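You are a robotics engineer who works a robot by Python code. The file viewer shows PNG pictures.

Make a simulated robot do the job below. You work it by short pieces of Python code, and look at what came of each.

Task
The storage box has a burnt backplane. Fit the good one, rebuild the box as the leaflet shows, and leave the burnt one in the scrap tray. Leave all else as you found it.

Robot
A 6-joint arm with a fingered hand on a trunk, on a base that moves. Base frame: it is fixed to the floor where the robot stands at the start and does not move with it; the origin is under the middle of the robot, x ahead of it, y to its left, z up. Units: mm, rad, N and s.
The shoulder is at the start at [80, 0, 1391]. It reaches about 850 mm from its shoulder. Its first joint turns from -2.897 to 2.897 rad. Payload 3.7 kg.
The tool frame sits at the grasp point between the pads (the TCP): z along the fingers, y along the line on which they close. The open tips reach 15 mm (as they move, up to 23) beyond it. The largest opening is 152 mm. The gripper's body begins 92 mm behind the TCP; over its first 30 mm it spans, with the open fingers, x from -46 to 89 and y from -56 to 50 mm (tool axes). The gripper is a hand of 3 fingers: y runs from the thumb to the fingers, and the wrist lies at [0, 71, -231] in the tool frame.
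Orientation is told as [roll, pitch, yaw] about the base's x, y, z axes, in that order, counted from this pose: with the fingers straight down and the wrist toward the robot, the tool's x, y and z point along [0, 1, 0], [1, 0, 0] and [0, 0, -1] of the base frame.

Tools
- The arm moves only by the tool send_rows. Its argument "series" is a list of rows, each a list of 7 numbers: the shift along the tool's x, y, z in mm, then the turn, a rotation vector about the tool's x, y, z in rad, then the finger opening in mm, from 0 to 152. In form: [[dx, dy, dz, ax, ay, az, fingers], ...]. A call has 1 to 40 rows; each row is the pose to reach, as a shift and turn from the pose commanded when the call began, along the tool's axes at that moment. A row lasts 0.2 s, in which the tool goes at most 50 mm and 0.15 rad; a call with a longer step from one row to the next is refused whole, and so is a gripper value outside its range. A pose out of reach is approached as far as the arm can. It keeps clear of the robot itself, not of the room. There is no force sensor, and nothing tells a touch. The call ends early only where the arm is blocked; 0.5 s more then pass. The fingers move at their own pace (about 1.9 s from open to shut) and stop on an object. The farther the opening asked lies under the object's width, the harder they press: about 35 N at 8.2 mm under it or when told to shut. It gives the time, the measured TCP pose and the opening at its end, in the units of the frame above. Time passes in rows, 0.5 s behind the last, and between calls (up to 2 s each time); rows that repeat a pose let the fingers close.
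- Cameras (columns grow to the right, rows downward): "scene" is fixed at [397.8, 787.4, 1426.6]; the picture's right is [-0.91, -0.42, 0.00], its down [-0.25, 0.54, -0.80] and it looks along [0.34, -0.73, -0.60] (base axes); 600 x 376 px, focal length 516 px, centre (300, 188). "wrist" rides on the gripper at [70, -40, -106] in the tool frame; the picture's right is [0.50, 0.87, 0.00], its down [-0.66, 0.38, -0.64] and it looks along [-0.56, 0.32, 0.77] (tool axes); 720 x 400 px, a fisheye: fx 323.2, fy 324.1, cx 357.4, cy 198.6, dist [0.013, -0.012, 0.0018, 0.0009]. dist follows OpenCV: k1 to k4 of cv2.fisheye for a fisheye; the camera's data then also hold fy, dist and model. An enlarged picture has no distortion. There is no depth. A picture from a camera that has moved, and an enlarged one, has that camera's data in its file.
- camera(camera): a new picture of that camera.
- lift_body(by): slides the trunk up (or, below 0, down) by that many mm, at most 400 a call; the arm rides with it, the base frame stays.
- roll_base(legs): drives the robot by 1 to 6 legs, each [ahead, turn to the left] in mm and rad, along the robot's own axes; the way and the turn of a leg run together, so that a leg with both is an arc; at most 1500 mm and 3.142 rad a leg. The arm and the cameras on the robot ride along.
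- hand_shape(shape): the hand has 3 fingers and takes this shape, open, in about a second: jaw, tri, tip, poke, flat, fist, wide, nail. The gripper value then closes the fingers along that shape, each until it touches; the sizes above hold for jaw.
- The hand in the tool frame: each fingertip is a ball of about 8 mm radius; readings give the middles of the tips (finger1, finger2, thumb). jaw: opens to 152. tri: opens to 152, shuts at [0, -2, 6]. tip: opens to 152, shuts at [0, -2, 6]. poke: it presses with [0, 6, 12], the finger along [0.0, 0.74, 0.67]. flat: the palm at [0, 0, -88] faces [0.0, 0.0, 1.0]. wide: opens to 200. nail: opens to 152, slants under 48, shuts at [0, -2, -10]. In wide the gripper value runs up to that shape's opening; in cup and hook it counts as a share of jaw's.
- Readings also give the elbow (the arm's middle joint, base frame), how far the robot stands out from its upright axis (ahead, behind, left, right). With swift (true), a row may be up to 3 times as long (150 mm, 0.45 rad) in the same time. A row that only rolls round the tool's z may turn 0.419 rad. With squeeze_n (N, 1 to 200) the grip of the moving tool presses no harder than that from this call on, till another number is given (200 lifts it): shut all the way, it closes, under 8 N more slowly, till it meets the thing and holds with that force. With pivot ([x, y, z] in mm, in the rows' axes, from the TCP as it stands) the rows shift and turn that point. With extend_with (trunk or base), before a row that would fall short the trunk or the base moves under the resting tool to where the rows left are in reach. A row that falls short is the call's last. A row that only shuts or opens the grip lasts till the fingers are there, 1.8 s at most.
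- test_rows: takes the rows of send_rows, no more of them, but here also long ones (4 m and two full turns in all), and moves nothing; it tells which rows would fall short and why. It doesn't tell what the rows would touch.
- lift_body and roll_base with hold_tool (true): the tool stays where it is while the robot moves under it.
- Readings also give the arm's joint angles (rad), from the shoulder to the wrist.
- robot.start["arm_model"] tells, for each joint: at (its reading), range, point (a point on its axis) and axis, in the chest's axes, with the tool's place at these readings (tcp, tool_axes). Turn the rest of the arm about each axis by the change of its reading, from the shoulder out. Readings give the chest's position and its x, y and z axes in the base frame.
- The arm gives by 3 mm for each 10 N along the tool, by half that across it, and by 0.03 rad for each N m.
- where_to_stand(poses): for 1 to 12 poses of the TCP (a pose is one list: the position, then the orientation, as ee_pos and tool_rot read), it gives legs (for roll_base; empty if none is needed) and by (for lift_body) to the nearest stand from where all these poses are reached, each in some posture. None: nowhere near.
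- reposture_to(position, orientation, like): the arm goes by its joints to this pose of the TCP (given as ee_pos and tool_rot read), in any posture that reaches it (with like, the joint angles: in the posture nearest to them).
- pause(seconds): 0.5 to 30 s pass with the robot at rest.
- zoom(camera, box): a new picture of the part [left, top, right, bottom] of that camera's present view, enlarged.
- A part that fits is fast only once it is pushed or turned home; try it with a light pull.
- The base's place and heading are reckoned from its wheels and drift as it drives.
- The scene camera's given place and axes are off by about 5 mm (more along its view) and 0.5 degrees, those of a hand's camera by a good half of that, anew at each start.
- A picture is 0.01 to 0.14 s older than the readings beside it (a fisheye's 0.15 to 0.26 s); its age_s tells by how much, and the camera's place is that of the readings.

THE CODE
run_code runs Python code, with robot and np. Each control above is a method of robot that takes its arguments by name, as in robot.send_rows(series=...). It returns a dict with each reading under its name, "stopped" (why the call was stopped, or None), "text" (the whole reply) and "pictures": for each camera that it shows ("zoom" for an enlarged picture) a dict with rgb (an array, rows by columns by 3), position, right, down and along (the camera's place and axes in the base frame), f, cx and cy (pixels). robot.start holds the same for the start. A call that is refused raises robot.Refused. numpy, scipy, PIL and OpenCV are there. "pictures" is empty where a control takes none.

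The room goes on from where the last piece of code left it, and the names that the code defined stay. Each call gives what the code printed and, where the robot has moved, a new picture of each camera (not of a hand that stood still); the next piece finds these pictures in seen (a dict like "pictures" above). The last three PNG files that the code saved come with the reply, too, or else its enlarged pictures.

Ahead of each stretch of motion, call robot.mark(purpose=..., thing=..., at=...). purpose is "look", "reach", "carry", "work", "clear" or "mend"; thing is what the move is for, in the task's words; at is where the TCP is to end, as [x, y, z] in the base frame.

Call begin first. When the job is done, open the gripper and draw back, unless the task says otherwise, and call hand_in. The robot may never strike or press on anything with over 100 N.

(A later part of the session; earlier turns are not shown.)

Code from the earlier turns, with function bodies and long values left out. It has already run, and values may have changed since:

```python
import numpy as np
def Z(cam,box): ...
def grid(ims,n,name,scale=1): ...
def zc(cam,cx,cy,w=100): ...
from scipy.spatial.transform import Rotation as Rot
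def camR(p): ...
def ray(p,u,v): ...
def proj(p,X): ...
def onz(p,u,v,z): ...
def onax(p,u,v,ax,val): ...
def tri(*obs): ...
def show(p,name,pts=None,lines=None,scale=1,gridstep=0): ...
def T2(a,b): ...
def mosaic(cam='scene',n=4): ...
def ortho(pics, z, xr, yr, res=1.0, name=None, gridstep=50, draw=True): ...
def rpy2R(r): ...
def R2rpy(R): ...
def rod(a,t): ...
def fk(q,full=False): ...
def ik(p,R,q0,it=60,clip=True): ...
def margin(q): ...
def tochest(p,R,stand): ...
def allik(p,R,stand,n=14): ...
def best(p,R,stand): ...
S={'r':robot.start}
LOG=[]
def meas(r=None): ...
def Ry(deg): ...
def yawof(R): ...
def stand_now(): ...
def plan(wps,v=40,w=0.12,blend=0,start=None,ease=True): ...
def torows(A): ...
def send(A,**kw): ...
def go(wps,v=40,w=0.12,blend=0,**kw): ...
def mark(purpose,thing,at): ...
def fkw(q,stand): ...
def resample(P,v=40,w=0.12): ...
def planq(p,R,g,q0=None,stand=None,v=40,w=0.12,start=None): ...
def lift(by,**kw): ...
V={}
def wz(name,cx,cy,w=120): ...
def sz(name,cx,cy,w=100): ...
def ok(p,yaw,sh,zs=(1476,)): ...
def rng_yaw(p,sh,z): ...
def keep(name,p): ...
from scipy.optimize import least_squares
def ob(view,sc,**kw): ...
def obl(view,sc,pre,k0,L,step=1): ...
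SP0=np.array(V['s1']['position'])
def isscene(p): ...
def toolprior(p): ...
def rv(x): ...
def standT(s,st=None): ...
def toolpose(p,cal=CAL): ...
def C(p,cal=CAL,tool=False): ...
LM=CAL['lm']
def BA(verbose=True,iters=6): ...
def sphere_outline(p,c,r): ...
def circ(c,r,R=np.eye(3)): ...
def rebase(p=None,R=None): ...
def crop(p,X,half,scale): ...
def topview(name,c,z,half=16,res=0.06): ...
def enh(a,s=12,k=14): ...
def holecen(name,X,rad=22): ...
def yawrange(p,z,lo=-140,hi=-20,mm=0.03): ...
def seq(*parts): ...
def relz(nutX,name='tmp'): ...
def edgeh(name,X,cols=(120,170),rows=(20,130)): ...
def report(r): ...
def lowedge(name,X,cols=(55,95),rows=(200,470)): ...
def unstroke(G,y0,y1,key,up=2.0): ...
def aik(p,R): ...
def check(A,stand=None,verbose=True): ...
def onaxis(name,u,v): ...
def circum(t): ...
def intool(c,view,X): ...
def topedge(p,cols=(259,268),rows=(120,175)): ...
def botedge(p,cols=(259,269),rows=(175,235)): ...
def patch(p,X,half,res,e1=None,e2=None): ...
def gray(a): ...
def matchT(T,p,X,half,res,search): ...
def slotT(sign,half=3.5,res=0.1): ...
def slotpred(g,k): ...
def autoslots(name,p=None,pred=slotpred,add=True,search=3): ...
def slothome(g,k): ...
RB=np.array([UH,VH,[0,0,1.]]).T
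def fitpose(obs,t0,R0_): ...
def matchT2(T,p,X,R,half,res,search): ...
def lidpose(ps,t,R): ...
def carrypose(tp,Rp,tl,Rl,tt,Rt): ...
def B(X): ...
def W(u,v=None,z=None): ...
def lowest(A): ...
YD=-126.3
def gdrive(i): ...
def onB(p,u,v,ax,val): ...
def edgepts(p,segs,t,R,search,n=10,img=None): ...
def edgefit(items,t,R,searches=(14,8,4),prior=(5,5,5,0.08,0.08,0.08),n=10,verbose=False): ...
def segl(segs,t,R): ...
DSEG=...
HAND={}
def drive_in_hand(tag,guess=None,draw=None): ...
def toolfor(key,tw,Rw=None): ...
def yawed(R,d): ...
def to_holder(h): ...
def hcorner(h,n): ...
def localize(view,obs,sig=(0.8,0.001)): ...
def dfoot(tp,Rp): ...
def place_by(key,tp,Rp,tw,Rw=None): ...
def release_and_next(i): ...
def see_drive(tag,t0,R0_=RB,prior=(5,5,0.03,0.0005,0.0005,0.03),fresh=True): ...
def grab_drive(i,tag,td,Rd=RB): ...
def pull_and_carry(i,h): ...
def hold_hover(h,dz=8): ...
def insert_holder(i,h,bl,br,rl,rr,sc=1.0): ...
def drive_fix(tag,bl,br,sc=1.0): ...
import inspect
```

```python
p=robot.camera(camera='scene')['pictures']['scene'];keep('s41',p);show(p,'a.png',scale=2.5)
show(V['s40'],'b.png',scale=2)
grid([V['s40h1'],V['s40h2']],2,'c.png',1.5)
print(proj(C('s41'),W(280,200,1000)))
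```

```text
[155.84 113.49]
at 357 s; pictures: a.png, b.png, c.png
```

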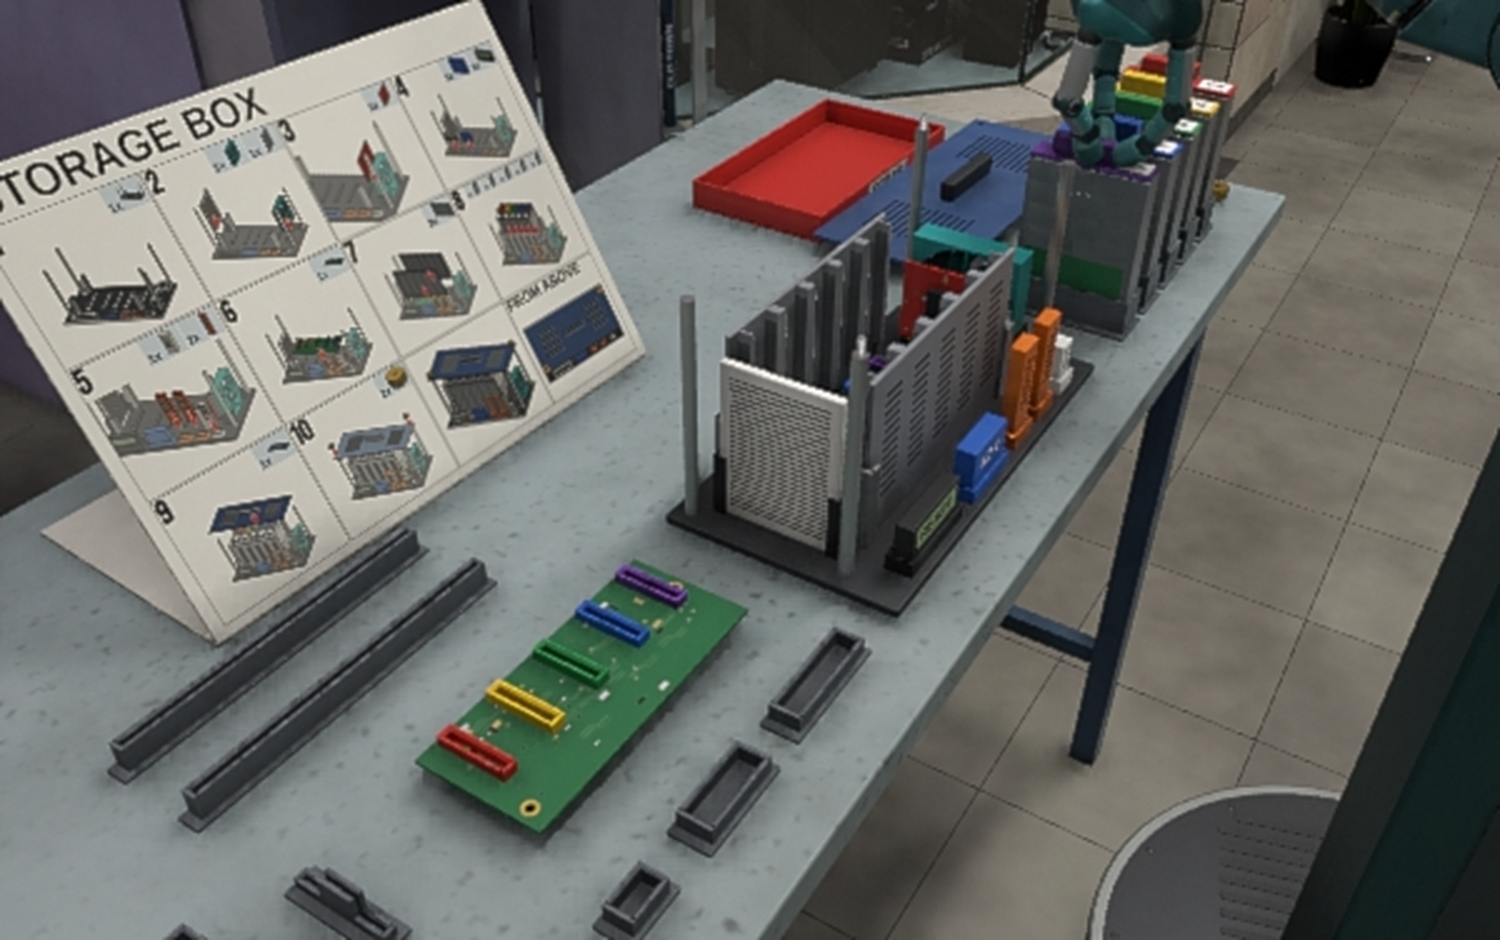

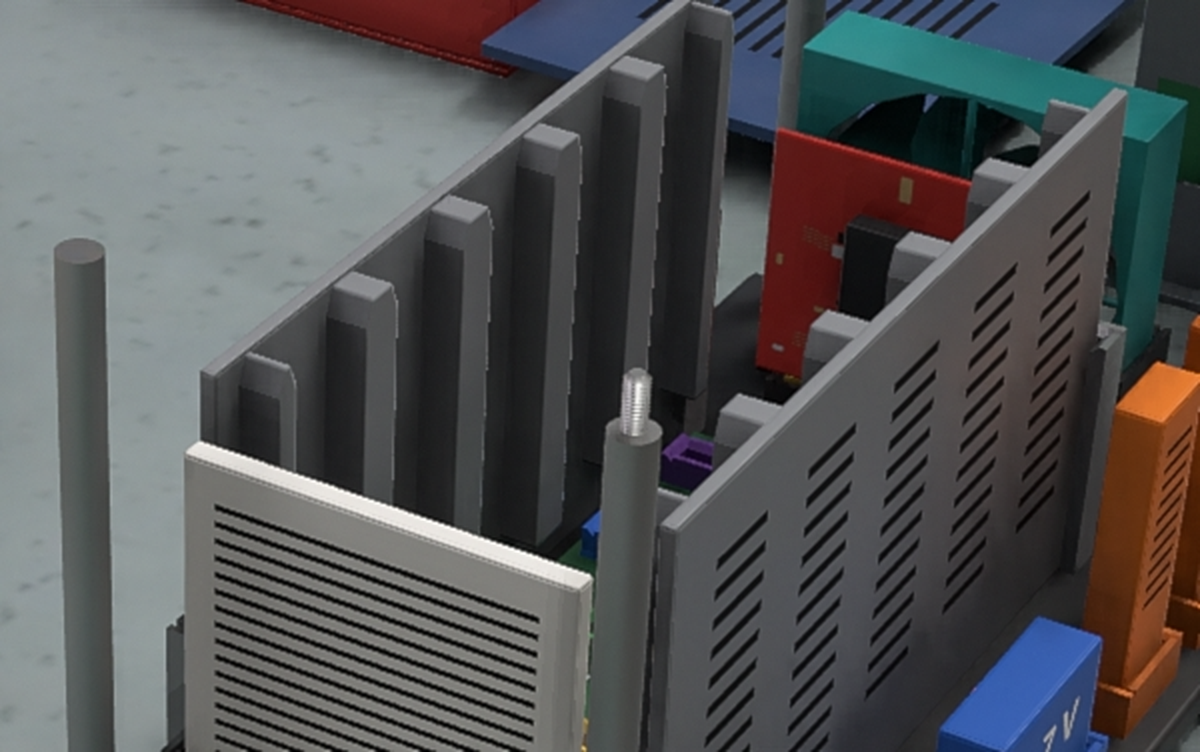

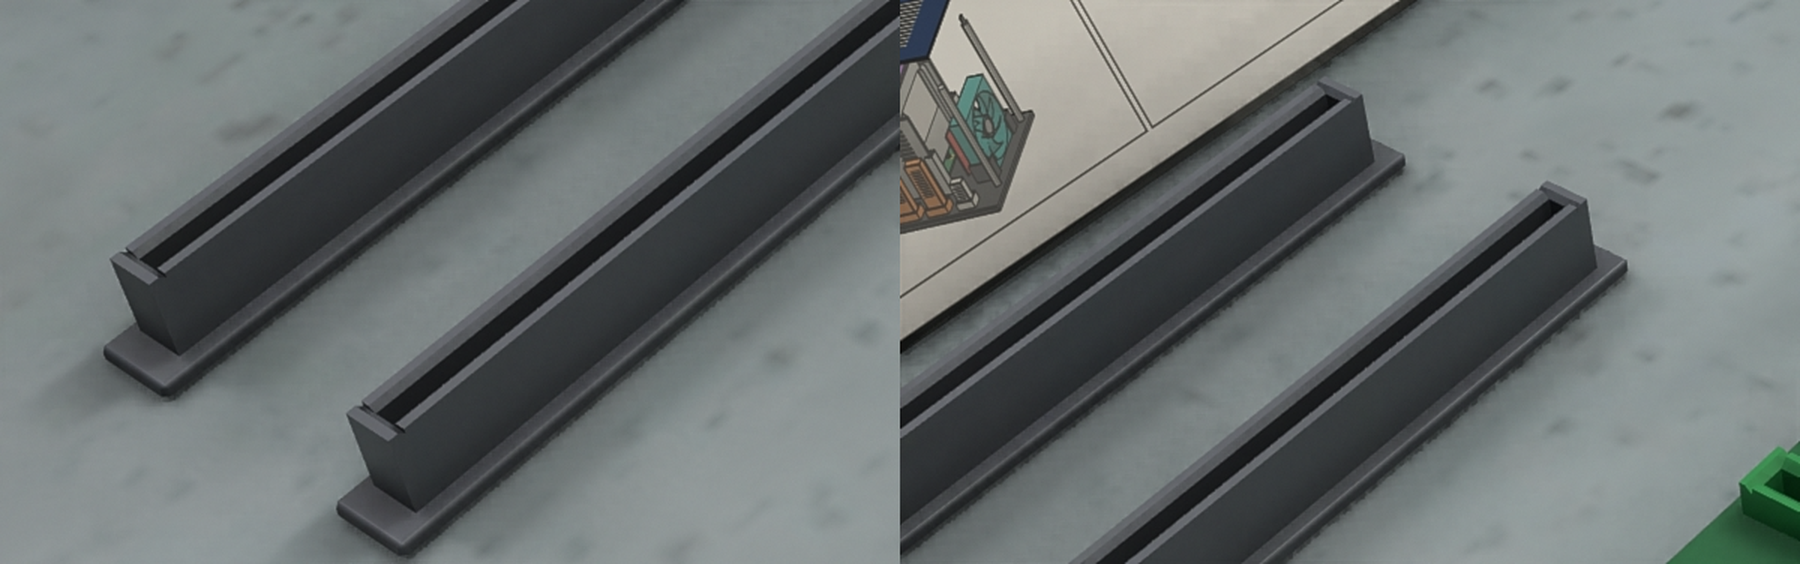

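```python
print(B(SP0),stand_now(),S['r']['robot x, y, heading'])
def bstand(su,sv,h,z):
    hh=np.radians(h-6.3);c=W(su,sv,0)-80*np.array([np.cos(hh),np.sin(hh),0]);return (c[0],c[1],hh,z)
def mm(st,u,v,z,yaw):
    q,m=best(W(u,v,z),Ry(yaw),st)
    return m if q is not None and q[3]>0.3 else -9
T={'bw':[(53,20,985),(53,20,1080),(120,60,1080)],'fw':[(-53,40,983),(-53,40,1075),(50,40,1080)],'far':[(222,388,975),(222,388,1020),(130,300,1050)],'near':[(162,408,975),(162,408,1020)],'good':[(5,335,890),(5,335,950),(20,335,1075)],'burnt':[(-5,20,895),(-5,20,1000),(20,20,1075)]}
for su,sv in[(-360,330),(-380,330),(-400,330),(-380,300),(-380,360)]:
    print('stand',su,sv)
    for k,L in T.items():
        zs=[z for z in range(1150,1480,25) if all(mm(bstand(su,sv,-70,z),*p,113.7)>0.04 for p in L)]
        z2=[[z for z in range(1150,1480,25) if mm(bstand(su,sv,-70,z),*p,113.7)>0.04] for p in L]
        print('  ',k,(zs[0],zs[-1]) if zs else None,[(z[0],z[-1]) if z else None for z in z2])
```

```text
[-324.94  724.32 1426.6 ] (145.1, -122.2, np.float64(-1.3859520808243198), 1475.3) [146.9, -122.0, -1.389]
stand -360 330
   bw (1300, 1475) [(1200, 1475), (1300, 1475), (1225, 1475)]
   fw (1375, 1475) [(1300, 1475), (1375, 1475), (1325, 1475)]
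   far (1350, 1425) [(1150, 1425), (1150, 1475), (1350, 1475)]
   near (1300, 1475) [(1250, 1475), (1300, 1475)]
   good (1475, 1475) [(1300, 1475), (1350, 1475), (1475, 1475)]
   burnt (1325, 1475) [(1150, 1475), (1275, 1475), (1325, 1475)]
stand -380 330
   bw (1250, 1475) [(1175, 1475), (1250, 1475), (1150, 1475)]
   fw (1375, 1475) [(1275, 1475), (1375, 1475), (1300, 1475)]
   far (1325, 1375) [(1150, 1375), (1150, 1425), (1325, 1475)]
   near (1275, 1475) [(1225, 1475), (1275, 1475)]
   good (1450, 1475) [(1275, 1475), (1350, 1475), (1450, 1475)]
   burnt (1300, 1475) [(1150, 1475), (1250, 1475), (1300, 1475)]
stand -400 330
   bw (1225, 1475) [(1150, 1475), (1225, 1475), (1150, 1475)]
   fw (1350, 1475) [(1275, 1475), (1350, 1475), (1250, 1475)]
   far (1300, 1300) [(1150, 1300), (1175, 1325), (1300, 1475)]
   near (1225, 1450) [(1175, 1450), (1225, 1475)]
   good (1450, 1475) [(1275, 1475), (1325, 1475), (1450, 1475)]
   burnt (1275, 1475) [(1150, 1475), (1225, 1475), (1275, 1475)]
stand -380 300
   bw (1300, 1475) [(1200, 1475), (1300, 1475), (1225, 1475)]
   fw (1400, 1475) [(1300, 1475), (1400, 1475), (1325, 1475)]
   far (1325, 1350) [(1150, 1350), (1150, 1400), (1325, 1475)]
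   near (1275, 1475) [(1225, 1475), (1275, 1475)]
   good (1475, 1475) [(1300, 1475), (1350, 1475), (1475, 1475)]
   burnt (1325, 1475) [(1175, 1475), (1275, 1475), (1325, 1475)]
stand -380 360
   bw (1225, 1475) [(1150, 1475), (1225, 1475), (1150, 1475)]
   fw (1375, 1475) [(1275, 1475), (1375, 1475), (1250, 1475)]
   far (1300, 1400) [(1150, 1400), (1150, 1425), (1300, 1475)]
   near (1275, 1475) [(1225, 1475), (1275, 1475)]
   good (1450, 1475) [(1275, 1475), (1325, 1475), (1450, 1475)]
   burnt (1275, 1475) [(1150, 1475), (1225, 1475), (1275, 1475)]
at 357 s; pictures: none, as the robot has not moved
```

```python
def basepath(x0,legs,n=20):
    x,y,h=x0;out=[(x,y,h)]
    for d,a in legs:
        for i in range(n):
            x+=d/n*np.cos(h+a/n/2);y+=d/n*np.sin(h+a/n/2);h+=a/n;out.append((x,y,h))
    return np.array(out)
def clearance(P):
    um=[];lg=[]
    for x,y,h in P:
        c=B([x,y,0])[:2];hh=h+np.radians(6.3);a=np.array([np.cos(hh),np.sin(hh)]);l=np.array([-a[1],a[0]])
        um.append(max((c-a*d+l*s*105)[0] for d in(150,268) for s in(-1,1)));lg.append(min(np.linalg.norm(c-[-110,590]),np.linalg.norm(c-[-110,-600])))
    return round(max(um)),round(min(lg))
x0=np.array([*stand_now()[:2],stand_now()[2]])
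SB=bstand(-370,345,-68,1385)
def legsfor(x0,tgt,d0=-110,d2=-110):
    f=lambda a:(basepath(x0,[(d0,a[0]),(a[1],0),(d2,a[2])])[-1]-np.array(tgt[:3]))*[1,1,300]
    a=least_squares(f,[0,np.sign(d0)*400,0],x_scale=[.01,1,.01]).x;return [[d0,float(a[0])],[float(a[1]),0.],[d2,float(a[2])]]
legs=legsfor(x0,SB);P=basepath(x0,legs);print(legs,clearance(P))
def rideback(p,yaw,s_from,s_to):
    # pose at stand s_from that rides to (p,yaw) at stand s_to
    d=s_from[2]-s_to[2];q=rod([0,0,1],d)@(np.array(p)-[s_to[0],s_to[1],s_to[3]])+[s_from[0],s_from[1],s_from[3]]
    return q,yaw+np.degrees(d)
pA,yA=rideback(W(40,20,1100),113.7,stand_now(),SB);print(B(pA),yA)
for x,y,h in P[::6]: print(B(rideback(pA,yA,(x,y,h,1475),stand_now())[0]).round(),end=' ')
p0=S['cmd'][0].copy();R0=S['cmd'][1]
p1=p0+[0,0,30]
q1,m=best(p1,R0,stand_now());print(q1,m)
A=seq(('m',[(p0-[0,0,1.2],)]),('g',25),('m',[(p1,)],dict(ease=False,v=16)),('q',(pA,yA,25),dict(q0=q1)))
check(A)
for (p,R,g),l in zip(A,lowest(A)): print(B(p).round(),l,'tilt %.0f'%np.degrees(np.arccos(-R[2,2])),np.round(best(p,R,stand_now())[0],2))
```

```text
[[-110, -0.5103384715191144], [-419.6983496097485, 0.0], [-110, 0.5995109181116499]] (-231, 337)
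[ -73.63 -644.29 1190.3 ] 108.59079516139212
[ -74. -644. 1190.] [-152. -668. 1190.] [-233. -680. 1190.] [-315. -680. 1190.] [-325. -595. 1190.] [-298. -472. 1190.] [-271. -349. 1190.] [-216. -246. 1190.] [-115. -174. 1190.] [ -29.  -84. 1190.] [  40.   20. 1190.] [-1.18  0.26  0.    1.94  0.63 -1.78  2.26] 0.22815083180452644
Traceback (most recent call last):
  File "code107", line 29, in <module>
    A=seq(('m',[(p0-[0,0,1.2],)]),('g',25),('m',[(p1,)],dict(ease=False,v=16)),('q',(pA,yA,25),dict(q0=q1)))
  File "code35", line 7, in seq
    elif q[0]=='q': A+=planq(*q[1],**(q[2] if len(q)>2 else {}))
                       ~~~~~^^^^^^^^^^^^^^^^^^^^^^^^^^^^^^^^^^^^
  File "code15", line 14, in planq
    q1,m=best(p,R,stand);assert m>0,m
                                ^^^
AssertionError: -0.4495334174130834
at 357 s; pictures: none, as the robot has not moved
```

```python
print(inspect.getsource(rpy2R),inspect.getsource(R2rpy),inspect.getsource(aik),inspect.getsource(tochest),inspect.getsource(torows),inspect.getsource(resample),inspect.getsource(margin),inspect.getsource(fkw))
used=set()
for k,fn in list(globals().items()):
    if inspect.isfunction(fn):
        st=[fn.__code__]
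        while st:
            c=st.pop();used|={n for n in c.co_names if n in globals() and not callable(globals()[n]) and not inspect.ismodule(globals()[n])};st+=[x for x in c.co_consts if hasattr(x,'co_names')]
print(sorted(used))
```

```text
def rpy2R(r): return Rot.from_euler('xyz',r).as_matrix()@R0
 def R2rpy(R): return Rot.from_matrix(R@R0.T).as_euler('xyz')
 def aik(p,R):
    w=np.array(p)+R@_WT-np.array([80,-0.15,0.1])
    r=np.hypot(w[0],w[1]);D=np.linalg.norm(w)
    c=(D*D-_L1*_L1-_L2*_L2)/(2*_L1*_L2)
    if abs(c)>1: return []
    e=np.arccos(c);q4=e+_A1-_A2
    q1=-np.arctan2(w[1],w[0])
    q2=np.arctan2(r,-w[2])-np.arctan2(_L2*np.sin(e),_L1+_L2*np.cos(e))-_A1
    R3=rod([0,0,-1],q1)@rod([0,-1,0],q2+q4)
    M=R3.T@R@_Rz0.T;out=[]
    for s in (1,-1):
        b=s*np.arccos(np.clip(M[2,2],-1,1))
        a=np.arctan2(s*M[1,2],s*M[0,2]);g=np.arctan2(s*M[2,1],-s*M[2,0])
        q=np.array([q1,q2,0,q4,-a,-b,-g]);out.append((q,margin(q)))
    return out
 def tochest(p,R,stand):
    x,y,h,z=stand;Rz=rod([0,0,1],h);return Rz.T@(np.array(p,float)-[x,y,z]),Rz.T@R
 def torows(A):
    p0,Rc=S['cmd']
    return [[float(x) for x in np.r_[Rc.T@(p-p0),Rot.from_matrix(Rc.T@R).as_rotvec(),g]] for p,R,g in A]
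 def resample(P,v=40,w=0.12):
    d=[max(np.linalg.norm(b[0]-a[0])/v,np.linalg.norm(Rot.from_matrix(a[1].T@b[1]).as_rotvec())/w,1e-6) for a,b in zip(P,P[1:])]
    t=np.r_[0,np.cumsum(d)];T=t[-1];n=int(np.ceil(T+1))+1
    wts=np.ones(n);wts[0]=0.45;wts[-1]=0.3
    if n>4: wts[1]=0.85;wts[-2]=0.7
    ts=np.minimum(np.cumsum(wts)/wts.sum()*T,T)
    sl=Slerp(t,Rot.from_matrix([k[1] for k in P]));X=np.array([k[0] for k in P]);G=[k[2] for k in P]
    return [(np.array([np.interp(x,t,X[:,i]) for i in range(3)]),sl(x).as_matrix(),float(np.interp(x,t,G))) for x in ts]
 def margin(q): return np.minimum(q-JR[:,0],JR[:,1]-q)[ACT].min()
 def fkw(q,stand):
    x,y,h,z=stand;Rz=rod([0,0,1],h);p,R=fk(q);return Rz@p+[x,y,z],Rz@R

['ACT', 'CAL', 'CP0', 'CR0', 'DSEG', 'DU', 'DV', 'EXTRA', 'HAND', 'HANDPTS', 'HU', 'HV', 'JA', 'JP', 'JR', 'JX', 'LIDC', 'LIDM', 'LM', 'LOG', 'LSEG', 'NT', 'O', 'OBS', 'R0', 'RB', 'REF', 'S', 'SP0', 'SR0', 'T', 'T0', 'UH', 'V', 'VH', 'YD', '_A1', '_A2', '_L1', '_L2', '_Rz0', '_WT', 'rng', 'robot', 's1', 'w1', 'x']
at 357 s; pictures: none, as the robot has not moved
```

```python
R0=np.array([[0,1,0],[1,0,0],[0,0,-1.]])
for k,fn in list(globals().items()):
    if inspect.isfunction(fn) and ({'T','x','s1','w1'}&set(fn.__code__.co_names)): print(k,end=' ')
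print(meas(),yawof(meas()[1]))
p0=S['cmd'][0].copy();Rc=S['cmd'][1]
p1=p0+[0,0,30]
q1,m=best(p1,Rc,stand_now());print(q1,m)
A=seq(('m',[(p0-[0,0,1.2],)]),('g',25),('m',[(p1,)],dict(ease=False,v=16)),('q',(pA,yA,25),dict(q0=q1)))
check(A)
for (p,R,g),l in zip(A,lowest(A)): print(B(p).round(),l,'tilt %.0f'%np.degrees(np.arccos(-R[2,2])),np.round(best(p,R,stand_now())[0],2))
```

```text
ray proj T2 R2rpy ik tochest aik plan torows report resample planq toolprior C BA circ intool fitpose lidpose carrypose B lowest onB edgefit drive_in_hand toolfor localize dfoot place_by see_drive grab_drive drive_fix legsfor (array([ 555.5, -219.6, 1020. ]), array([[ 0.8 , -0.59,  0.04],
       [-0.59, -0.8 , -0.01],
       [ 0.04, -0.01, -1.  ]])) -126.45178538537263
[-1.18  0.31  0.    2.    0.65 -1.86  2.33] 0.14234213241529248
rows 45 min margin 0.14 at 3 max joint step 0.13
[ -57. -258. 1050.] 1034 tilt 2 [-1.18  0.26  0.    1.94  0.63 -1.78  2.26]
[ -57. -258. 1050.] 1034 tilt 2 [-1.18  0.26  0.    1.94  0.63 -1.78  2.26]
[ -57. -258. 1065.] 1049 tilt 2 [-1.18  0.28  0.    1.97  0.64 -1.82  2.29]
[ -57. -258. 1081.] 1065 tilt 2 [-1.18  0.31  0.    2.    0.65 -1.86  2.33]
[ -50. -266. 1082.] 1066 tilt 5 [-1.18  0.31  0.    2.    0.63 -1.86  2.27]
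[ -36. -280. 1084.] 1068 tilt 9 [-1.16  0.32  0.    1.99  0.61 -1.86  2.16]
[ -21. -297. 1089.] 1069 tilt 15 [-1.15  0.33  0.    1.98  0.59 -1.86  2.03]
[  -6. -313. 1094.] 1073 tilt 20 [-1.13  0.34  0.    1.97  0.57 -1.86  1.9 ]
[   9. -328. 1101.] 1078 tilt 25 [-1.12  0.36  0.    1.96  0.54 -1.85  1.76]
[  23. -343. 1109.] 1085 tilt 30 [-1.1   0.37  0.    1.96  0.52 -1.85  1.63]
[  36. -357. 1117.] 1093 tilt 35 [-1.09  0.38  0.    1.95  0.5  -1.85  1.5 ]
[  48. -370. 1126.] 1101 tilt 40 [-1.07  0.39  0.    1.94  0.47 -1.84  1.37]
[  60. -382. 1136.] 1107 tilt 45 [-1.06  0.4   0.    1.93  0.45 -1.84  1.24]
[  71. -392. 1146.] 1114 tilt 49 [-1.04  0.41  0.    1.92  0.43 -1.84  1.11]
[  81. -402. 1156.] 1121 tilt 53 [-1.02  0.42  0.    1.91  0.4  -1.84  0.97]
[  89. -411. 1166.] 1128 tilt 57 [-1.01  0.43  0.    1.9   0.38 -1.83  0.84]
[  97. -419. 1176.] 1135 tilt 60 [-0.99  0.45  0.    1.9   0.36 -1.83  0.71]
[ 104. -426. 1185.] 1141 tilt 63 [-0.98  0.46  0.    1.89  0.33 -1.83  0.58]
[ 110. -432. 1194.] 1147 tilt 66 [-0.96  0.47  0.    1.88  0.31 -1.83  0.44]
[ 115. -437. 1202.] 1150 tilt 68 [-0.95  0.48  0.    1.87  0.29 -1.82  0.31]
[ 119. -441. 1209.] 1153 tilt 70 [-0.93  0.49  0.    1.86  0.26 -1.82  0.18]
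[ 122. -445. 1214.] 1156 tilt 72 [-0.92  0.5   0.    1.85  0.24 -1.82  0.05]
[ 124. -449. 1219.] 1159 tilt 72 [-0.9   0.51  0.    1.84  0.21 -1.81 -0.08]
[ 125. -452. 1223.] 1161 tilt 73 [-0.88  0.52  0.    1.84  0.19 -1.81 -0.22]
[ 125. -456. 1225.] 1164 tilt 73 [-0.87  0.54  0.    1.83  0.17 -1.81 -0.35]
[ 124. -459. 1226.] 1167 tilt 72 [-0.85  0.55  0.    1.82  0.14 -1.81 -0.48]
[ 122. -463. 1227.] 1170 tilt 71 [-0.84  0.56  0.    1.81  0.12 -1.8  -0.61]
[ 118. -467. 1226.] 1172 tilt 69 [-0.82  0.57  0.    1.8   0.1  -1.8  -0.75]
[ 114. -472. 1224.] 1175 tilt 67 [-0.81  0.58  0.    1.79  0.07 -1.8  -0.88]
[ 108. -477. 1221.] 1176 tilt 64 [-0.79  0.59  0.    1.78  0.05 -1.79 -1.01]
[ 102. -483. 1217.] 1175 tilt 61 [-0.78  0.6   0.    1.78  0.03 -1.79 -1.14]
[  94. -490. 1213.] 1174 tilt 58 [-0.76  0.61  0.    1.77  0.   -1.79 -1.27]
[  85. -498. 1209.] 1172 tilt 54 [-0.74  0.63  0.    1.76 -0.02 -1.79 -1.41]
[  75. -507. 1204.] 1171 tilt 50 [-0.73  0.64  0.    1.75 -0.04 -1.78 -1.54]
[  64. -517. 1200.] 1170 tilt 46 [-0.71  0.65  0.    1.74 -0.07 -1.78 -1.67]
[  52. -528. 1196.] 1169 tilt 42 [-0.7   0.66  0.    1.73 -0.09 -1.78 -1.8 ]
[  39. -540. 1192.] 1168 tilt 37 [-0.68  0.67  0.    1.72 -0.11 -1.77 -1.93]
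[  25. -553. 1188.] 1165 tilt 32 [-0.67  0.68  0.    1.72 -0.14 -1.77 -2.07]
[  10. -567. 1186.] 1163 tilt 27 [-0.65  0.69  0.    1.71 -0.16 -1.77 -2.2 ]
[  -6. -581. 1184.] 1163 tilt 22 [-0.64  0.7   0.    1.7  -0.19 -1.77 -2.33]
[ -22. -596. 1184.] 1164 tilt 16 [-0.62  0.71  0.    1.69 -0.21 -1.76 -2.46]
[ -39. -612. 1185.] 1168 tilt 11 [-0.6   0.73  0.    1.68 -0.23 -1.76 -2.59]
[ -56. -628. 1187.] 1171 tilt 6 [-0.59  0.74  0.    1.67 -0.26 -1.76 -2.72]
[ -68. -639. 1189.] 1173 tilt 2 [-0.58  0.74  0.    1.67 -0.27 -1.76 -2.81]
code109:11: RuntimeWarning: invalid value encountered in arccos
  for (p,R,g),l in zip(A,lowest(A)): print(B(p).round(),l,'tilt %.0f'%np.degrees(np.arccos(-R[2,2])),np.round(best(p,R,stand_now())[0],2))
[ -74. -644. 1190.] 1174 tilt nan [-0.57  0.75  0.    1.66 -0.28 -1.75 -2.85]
at 357 s; pictures: none, as the robot has not moved
```

```python
S['cmd']=(LOG[-1][3].copy(),LOG[-1][4].copy());S['g']=8.0;print(S['cmd'][0])
def seq(*parts):
    c0,g0=S['cmd'],S['g'];A=[]
    try:
        for q in parts:
            if q[0]=='g': A.append((S['cmd'][0],S['cmd'][1],q[1]))
            elif q[0]=='rows': A+=q[1]
            elif q[0]=='q': A+=planq(*q[1],**(q[2] if len(q)>2 else {}))
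            else: A+=plan(q[1],**(q[2] if len(q)>2 else {}))
            S['cmd']=A[-1][:2];S['g']=A[-1][2]
    finally: S['cmd'],S['g']=c0,g0
    return A
TT={'bw':[(53,20,985),(53,20,1080),(120,60,1080)],'fw':[(-53,40,983),(-53,40,1075),(50,40,1080)],'far':[(222,388,975),(222,388,1020),(150,250,1060)],'near':[(162,408,975),(162,408,1020)],'good':[(5,335,890),(5,335,950)]}
for su,sv,z in[(-370,345,1385),(-370,325,1385),(-360,325,1400),(-370,305,1385),(-355,310,1410),(-380,325,1370)]:
    print(su,sv,z,{k:[round(float(mm(bstand(su,sv,-68,z),*p,113.7)),2) for p in L] for k,L in TT.items()})
```

```text
[ 556.57 -218.51 1020.96]
-370 345 1385 {'bw': [0.26, 0.18, 0.32], 'fw': [0.12, 0.05, 0.19], 'far': [0.6, 0.47, 0.25], 'near': [0.35, 0.25], 'good': [0.36, 0.19]}
-370 325 1385 {'bw': [0.28, 0.2, 0.34], 'fw': [0.14, 0.07, 0.21], 'far': [0.55, 0.47, 0.23], 'near': [0.35, 0.24], 'good': [0.33, 0.16]}
-360 325 1400 {'bw': [0.28, 0.2, 0.34], 'fw': [0.14, 0.07, 0.21], 'far': [0.6, 0.46, 0.24], 'near': [0.35, 0.25], 'good': [0.37, 0.19]}
-370 305 1385 {'bw': [0.3, 0.21, 0.33], 'fw': [0.17, 0.06, 0.22], 'far': [0.45, 0.48, 0.21], 'near': [0.34, 0.24], 'good': [0.3, 0.14]}
-355 310 1410 {'bw': [0.3, 0.21, 0.35], 'fw': [0.16, 0.08, 0.22], 'far': [0.59, 0.46, 0.24], 'near': [0.36, 0.25], 'good': [0.37, 0.19]}
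-380 325 1370 {'bw': [0.28, 0.2, 0.34], 'fw': [0.15, 0.06, 0.21], 'far': [0.43, 0.49, 0.22], 'near': [0.34, 0.24], 'good': [0.3, 0.13]}
at 357 s; pictures: none, as the robot has not moved
```

```python
SB=bstand(-360,320,-68,1405)
pA,yA=rideback(W(60,25,1095),113.7,stand_now(),SB);print(B(pA),yA)
p0=S['cmd'][0].copy();Rc=S['cmd'][1];p1=p0+[0,0,34]
q1,m=best(p1,Rc,stand_now())
A1=seq(('m',[(p0-[0,0,1.2],)]),('g',25))
mark('clear','drive 5',p1);send(A1)
A=seq(('m',[(p1,)],dict(ease=False,v=18)),('q',(pA,yA,34),dict(q0=q1,w=0.135)))
assert check(A);print(lowest(A)[:10])
mark('reach','back wall',W(53,20,985));r=send(A)
```

```text
[ -61.  -615.3 1165.3] 108.59079516139212
t 358.1  pos [ 556.1 -219.7 1020.7] yaw -126.5 err [-0.5 -1.2  0.9] [ 0.2 -0.2  0.1] gap 24.5 trunk 1475.2
rows 39 min margin 0.21 at 38 max joint step 0.14
[1021, 1039, 1040, 1042, 1044, 1048, 1055, 1063, 1071, 1078]
t 366.5  pos [ 511.7 -573.3 1164.9] yaw 108.6 err [-1.4 -0.2 -0.4] [0.3 0.2 0. ] gap 33.8 trunk 1475.2
at 366 s; pictures: scene, wrist
```

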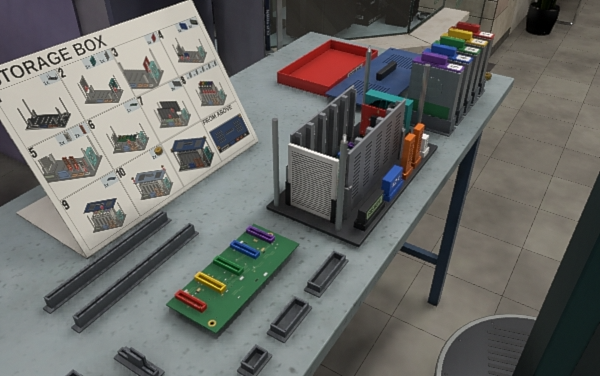

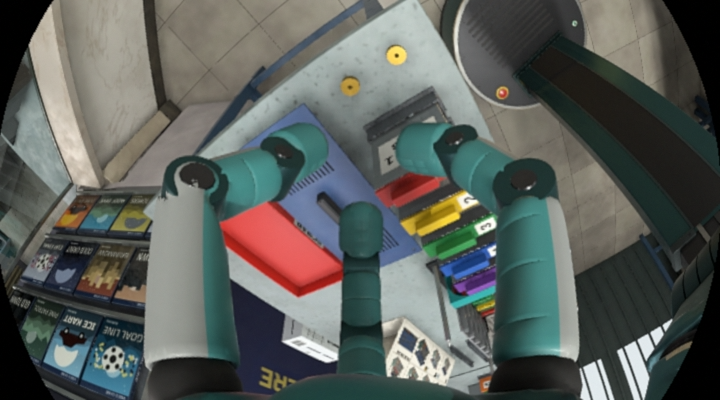

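```python
keep('w42full',robot.camera(camera='wrist')['pictures']['wrist'])
wz('w42t',290,240,150);wz('w42n',372,70,110)
sz('s42t',327,65,130);sz('s42b',232,278,160);sz('s42w1',305,150,100);sz('s42w2',385,110,100);sz('s42g',335,205,150)
x0=np.array(stand_now()[:3]);legs=legsfor(x0,SB);P=basepath(x0,legs);print(legs,clearance(P))
mark('reach','back wall',W(53,20,985))
r=robot.roll_base(legs=legs);S['r']=r;S['stand']=2;S['cmd']=meas();print(r['text']);print(B(meas()[0]))
```

```text
[[-110, -0.5425635567531859], [-396.2260656554222, 0.0], [-110, 0.6317360033457192]] (-215, 342)
t: 372.7
ee_pos: [701.1, 39.4, 1163.8]
tool_rot: [-0.003, -0.001, 1.968]
finger_gap: 33.8
shape: jaw
fingertips: [[21.7, 13.4, 5.8], [-23.1, 11.6, 6.1], [0.1, -24.9, 5.9]]
joint angles: [-0.637, 0.677, 0.0, 1.689, -0.314, -1.723, -2.796]
elbow: [513.0, 235.0, 1230.8]
trunk travel left (down, up): [-836.0, 4.0]
robot x, y, heading: [303.1, 460.9, -1.313]
stands out: [581.0, 268.0, 337.0, 304.0]
chest position: [303.1, 465.6, 1475.9]
chest axes: [[0.2541, -0.9672, 0.0007], [0.9672, 0.2541, -0.0003], [0.0001, 0.0008, 1.0]]
[  58.6    14.12 1163.8 ]
at 373 s; pictures: scene, wrist, 425_zoom.png, 426_zoom.png, 427_zoom.png
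```

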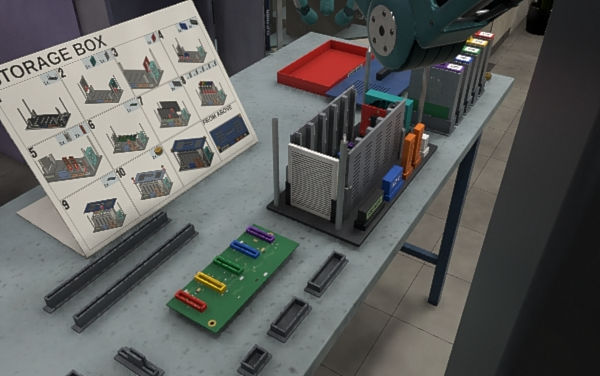

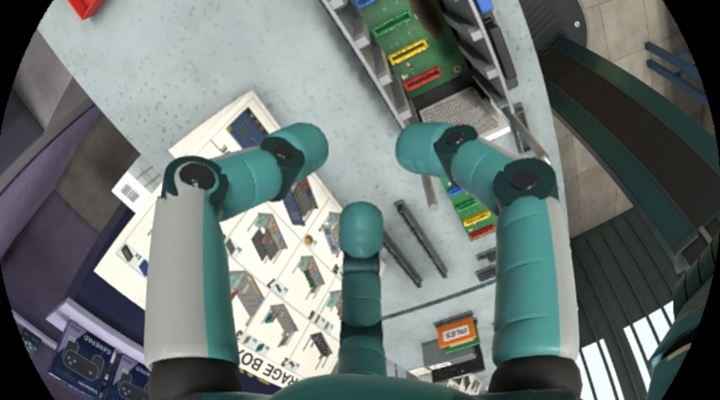

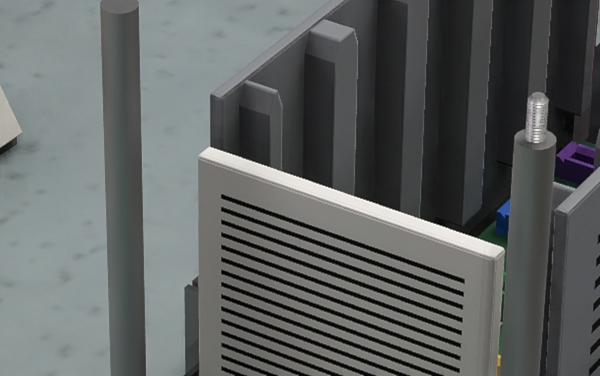

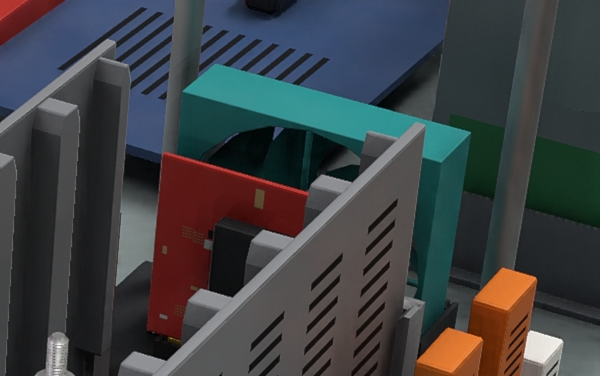

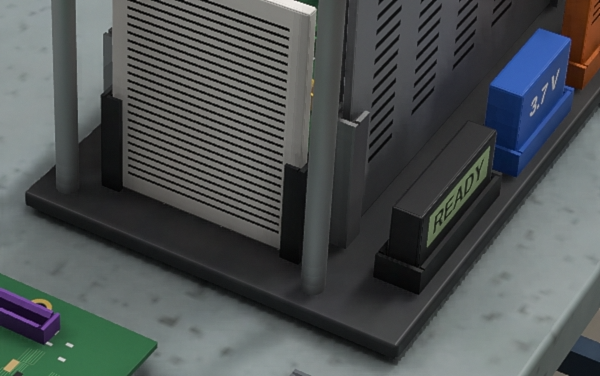

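```python
keep('w43full',robot.camera(camera='wrist')['pictures']['wrist'])
for n,a in dict(w43a=(420,60,190),w43b=(470,200,110),w43c=(420,240,150),w43d=(510,110,150)).items(): wz(n,*a)
print(V['w43a']['rgb'].shape)
pts=[LM[k] for k in ('studL','cw','cb','ct','cs1','cs2','bFR','bBR','cw2','cw3','plFL','h1FL','h1FR','h1BL')]
ims=[show(C(n),None,pts) for n in ('w43a','w43b','w43c','w43d')]
grid(ims,2,'a.png',1.3)
```

```text
(720, 720, 3)
at 373 s; pictures: a.png
```

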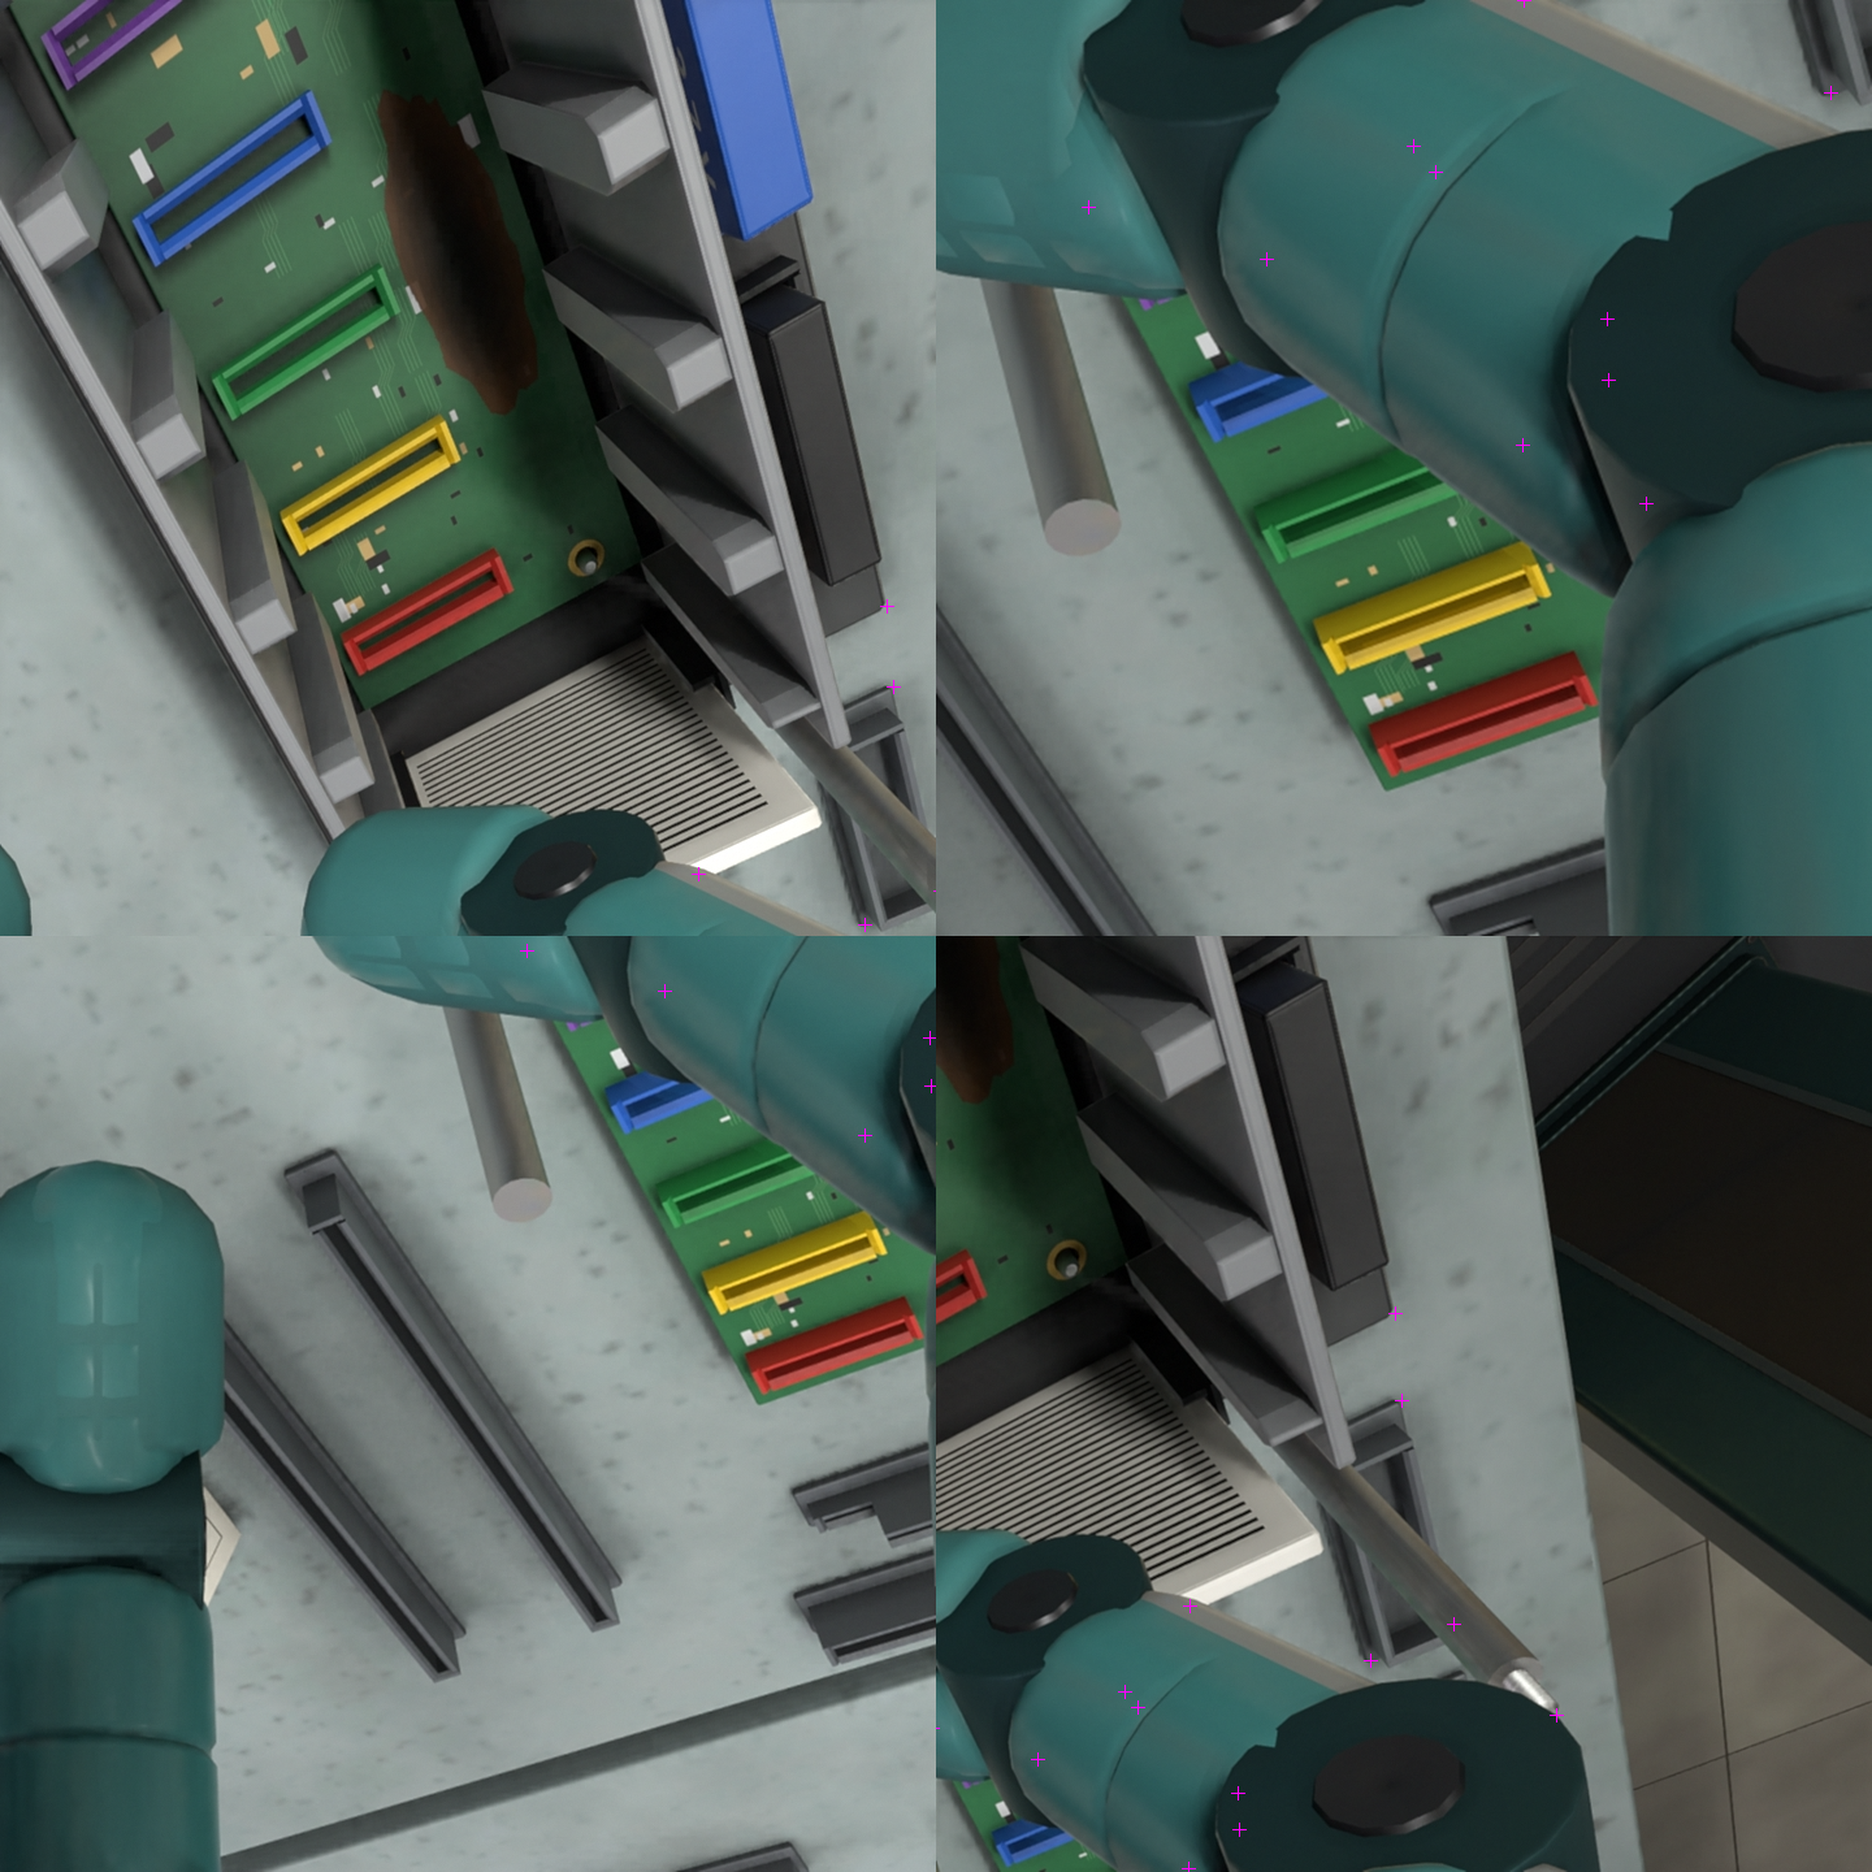

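```python
for n,a in dict(w43h1=(405,215,60),w43h2=(430,275,60),w43p=(440,75,70),w43e=(485,110,70),w43g=(478,215,60),w43r=(375,50,110)).items(): wz(n,*a)
mark('reach','back wall',W(53,20,985))
r=lift(-70)
keep('w44full',robot.camera(camera='wrist')['pictures']['wrist'])
grid([V[n] for n in ('w43h1','w43h2','w43p','w43e')],2,'a.png',1.25)
grid([V[n] for n in ('s40h1','s40h2','s42w1','s42w2')],2,'b.png',1.5)
```

```text
t 374.1  pos [ 702.4   40.9 1093.8] yaw 112.9 err [1.3 1.5 0. ] [-0.1 -0.   0.1] gap 33.8 trunk 1406.4
at 374 s; pictures: scene, wrist, a.png, b.png
```

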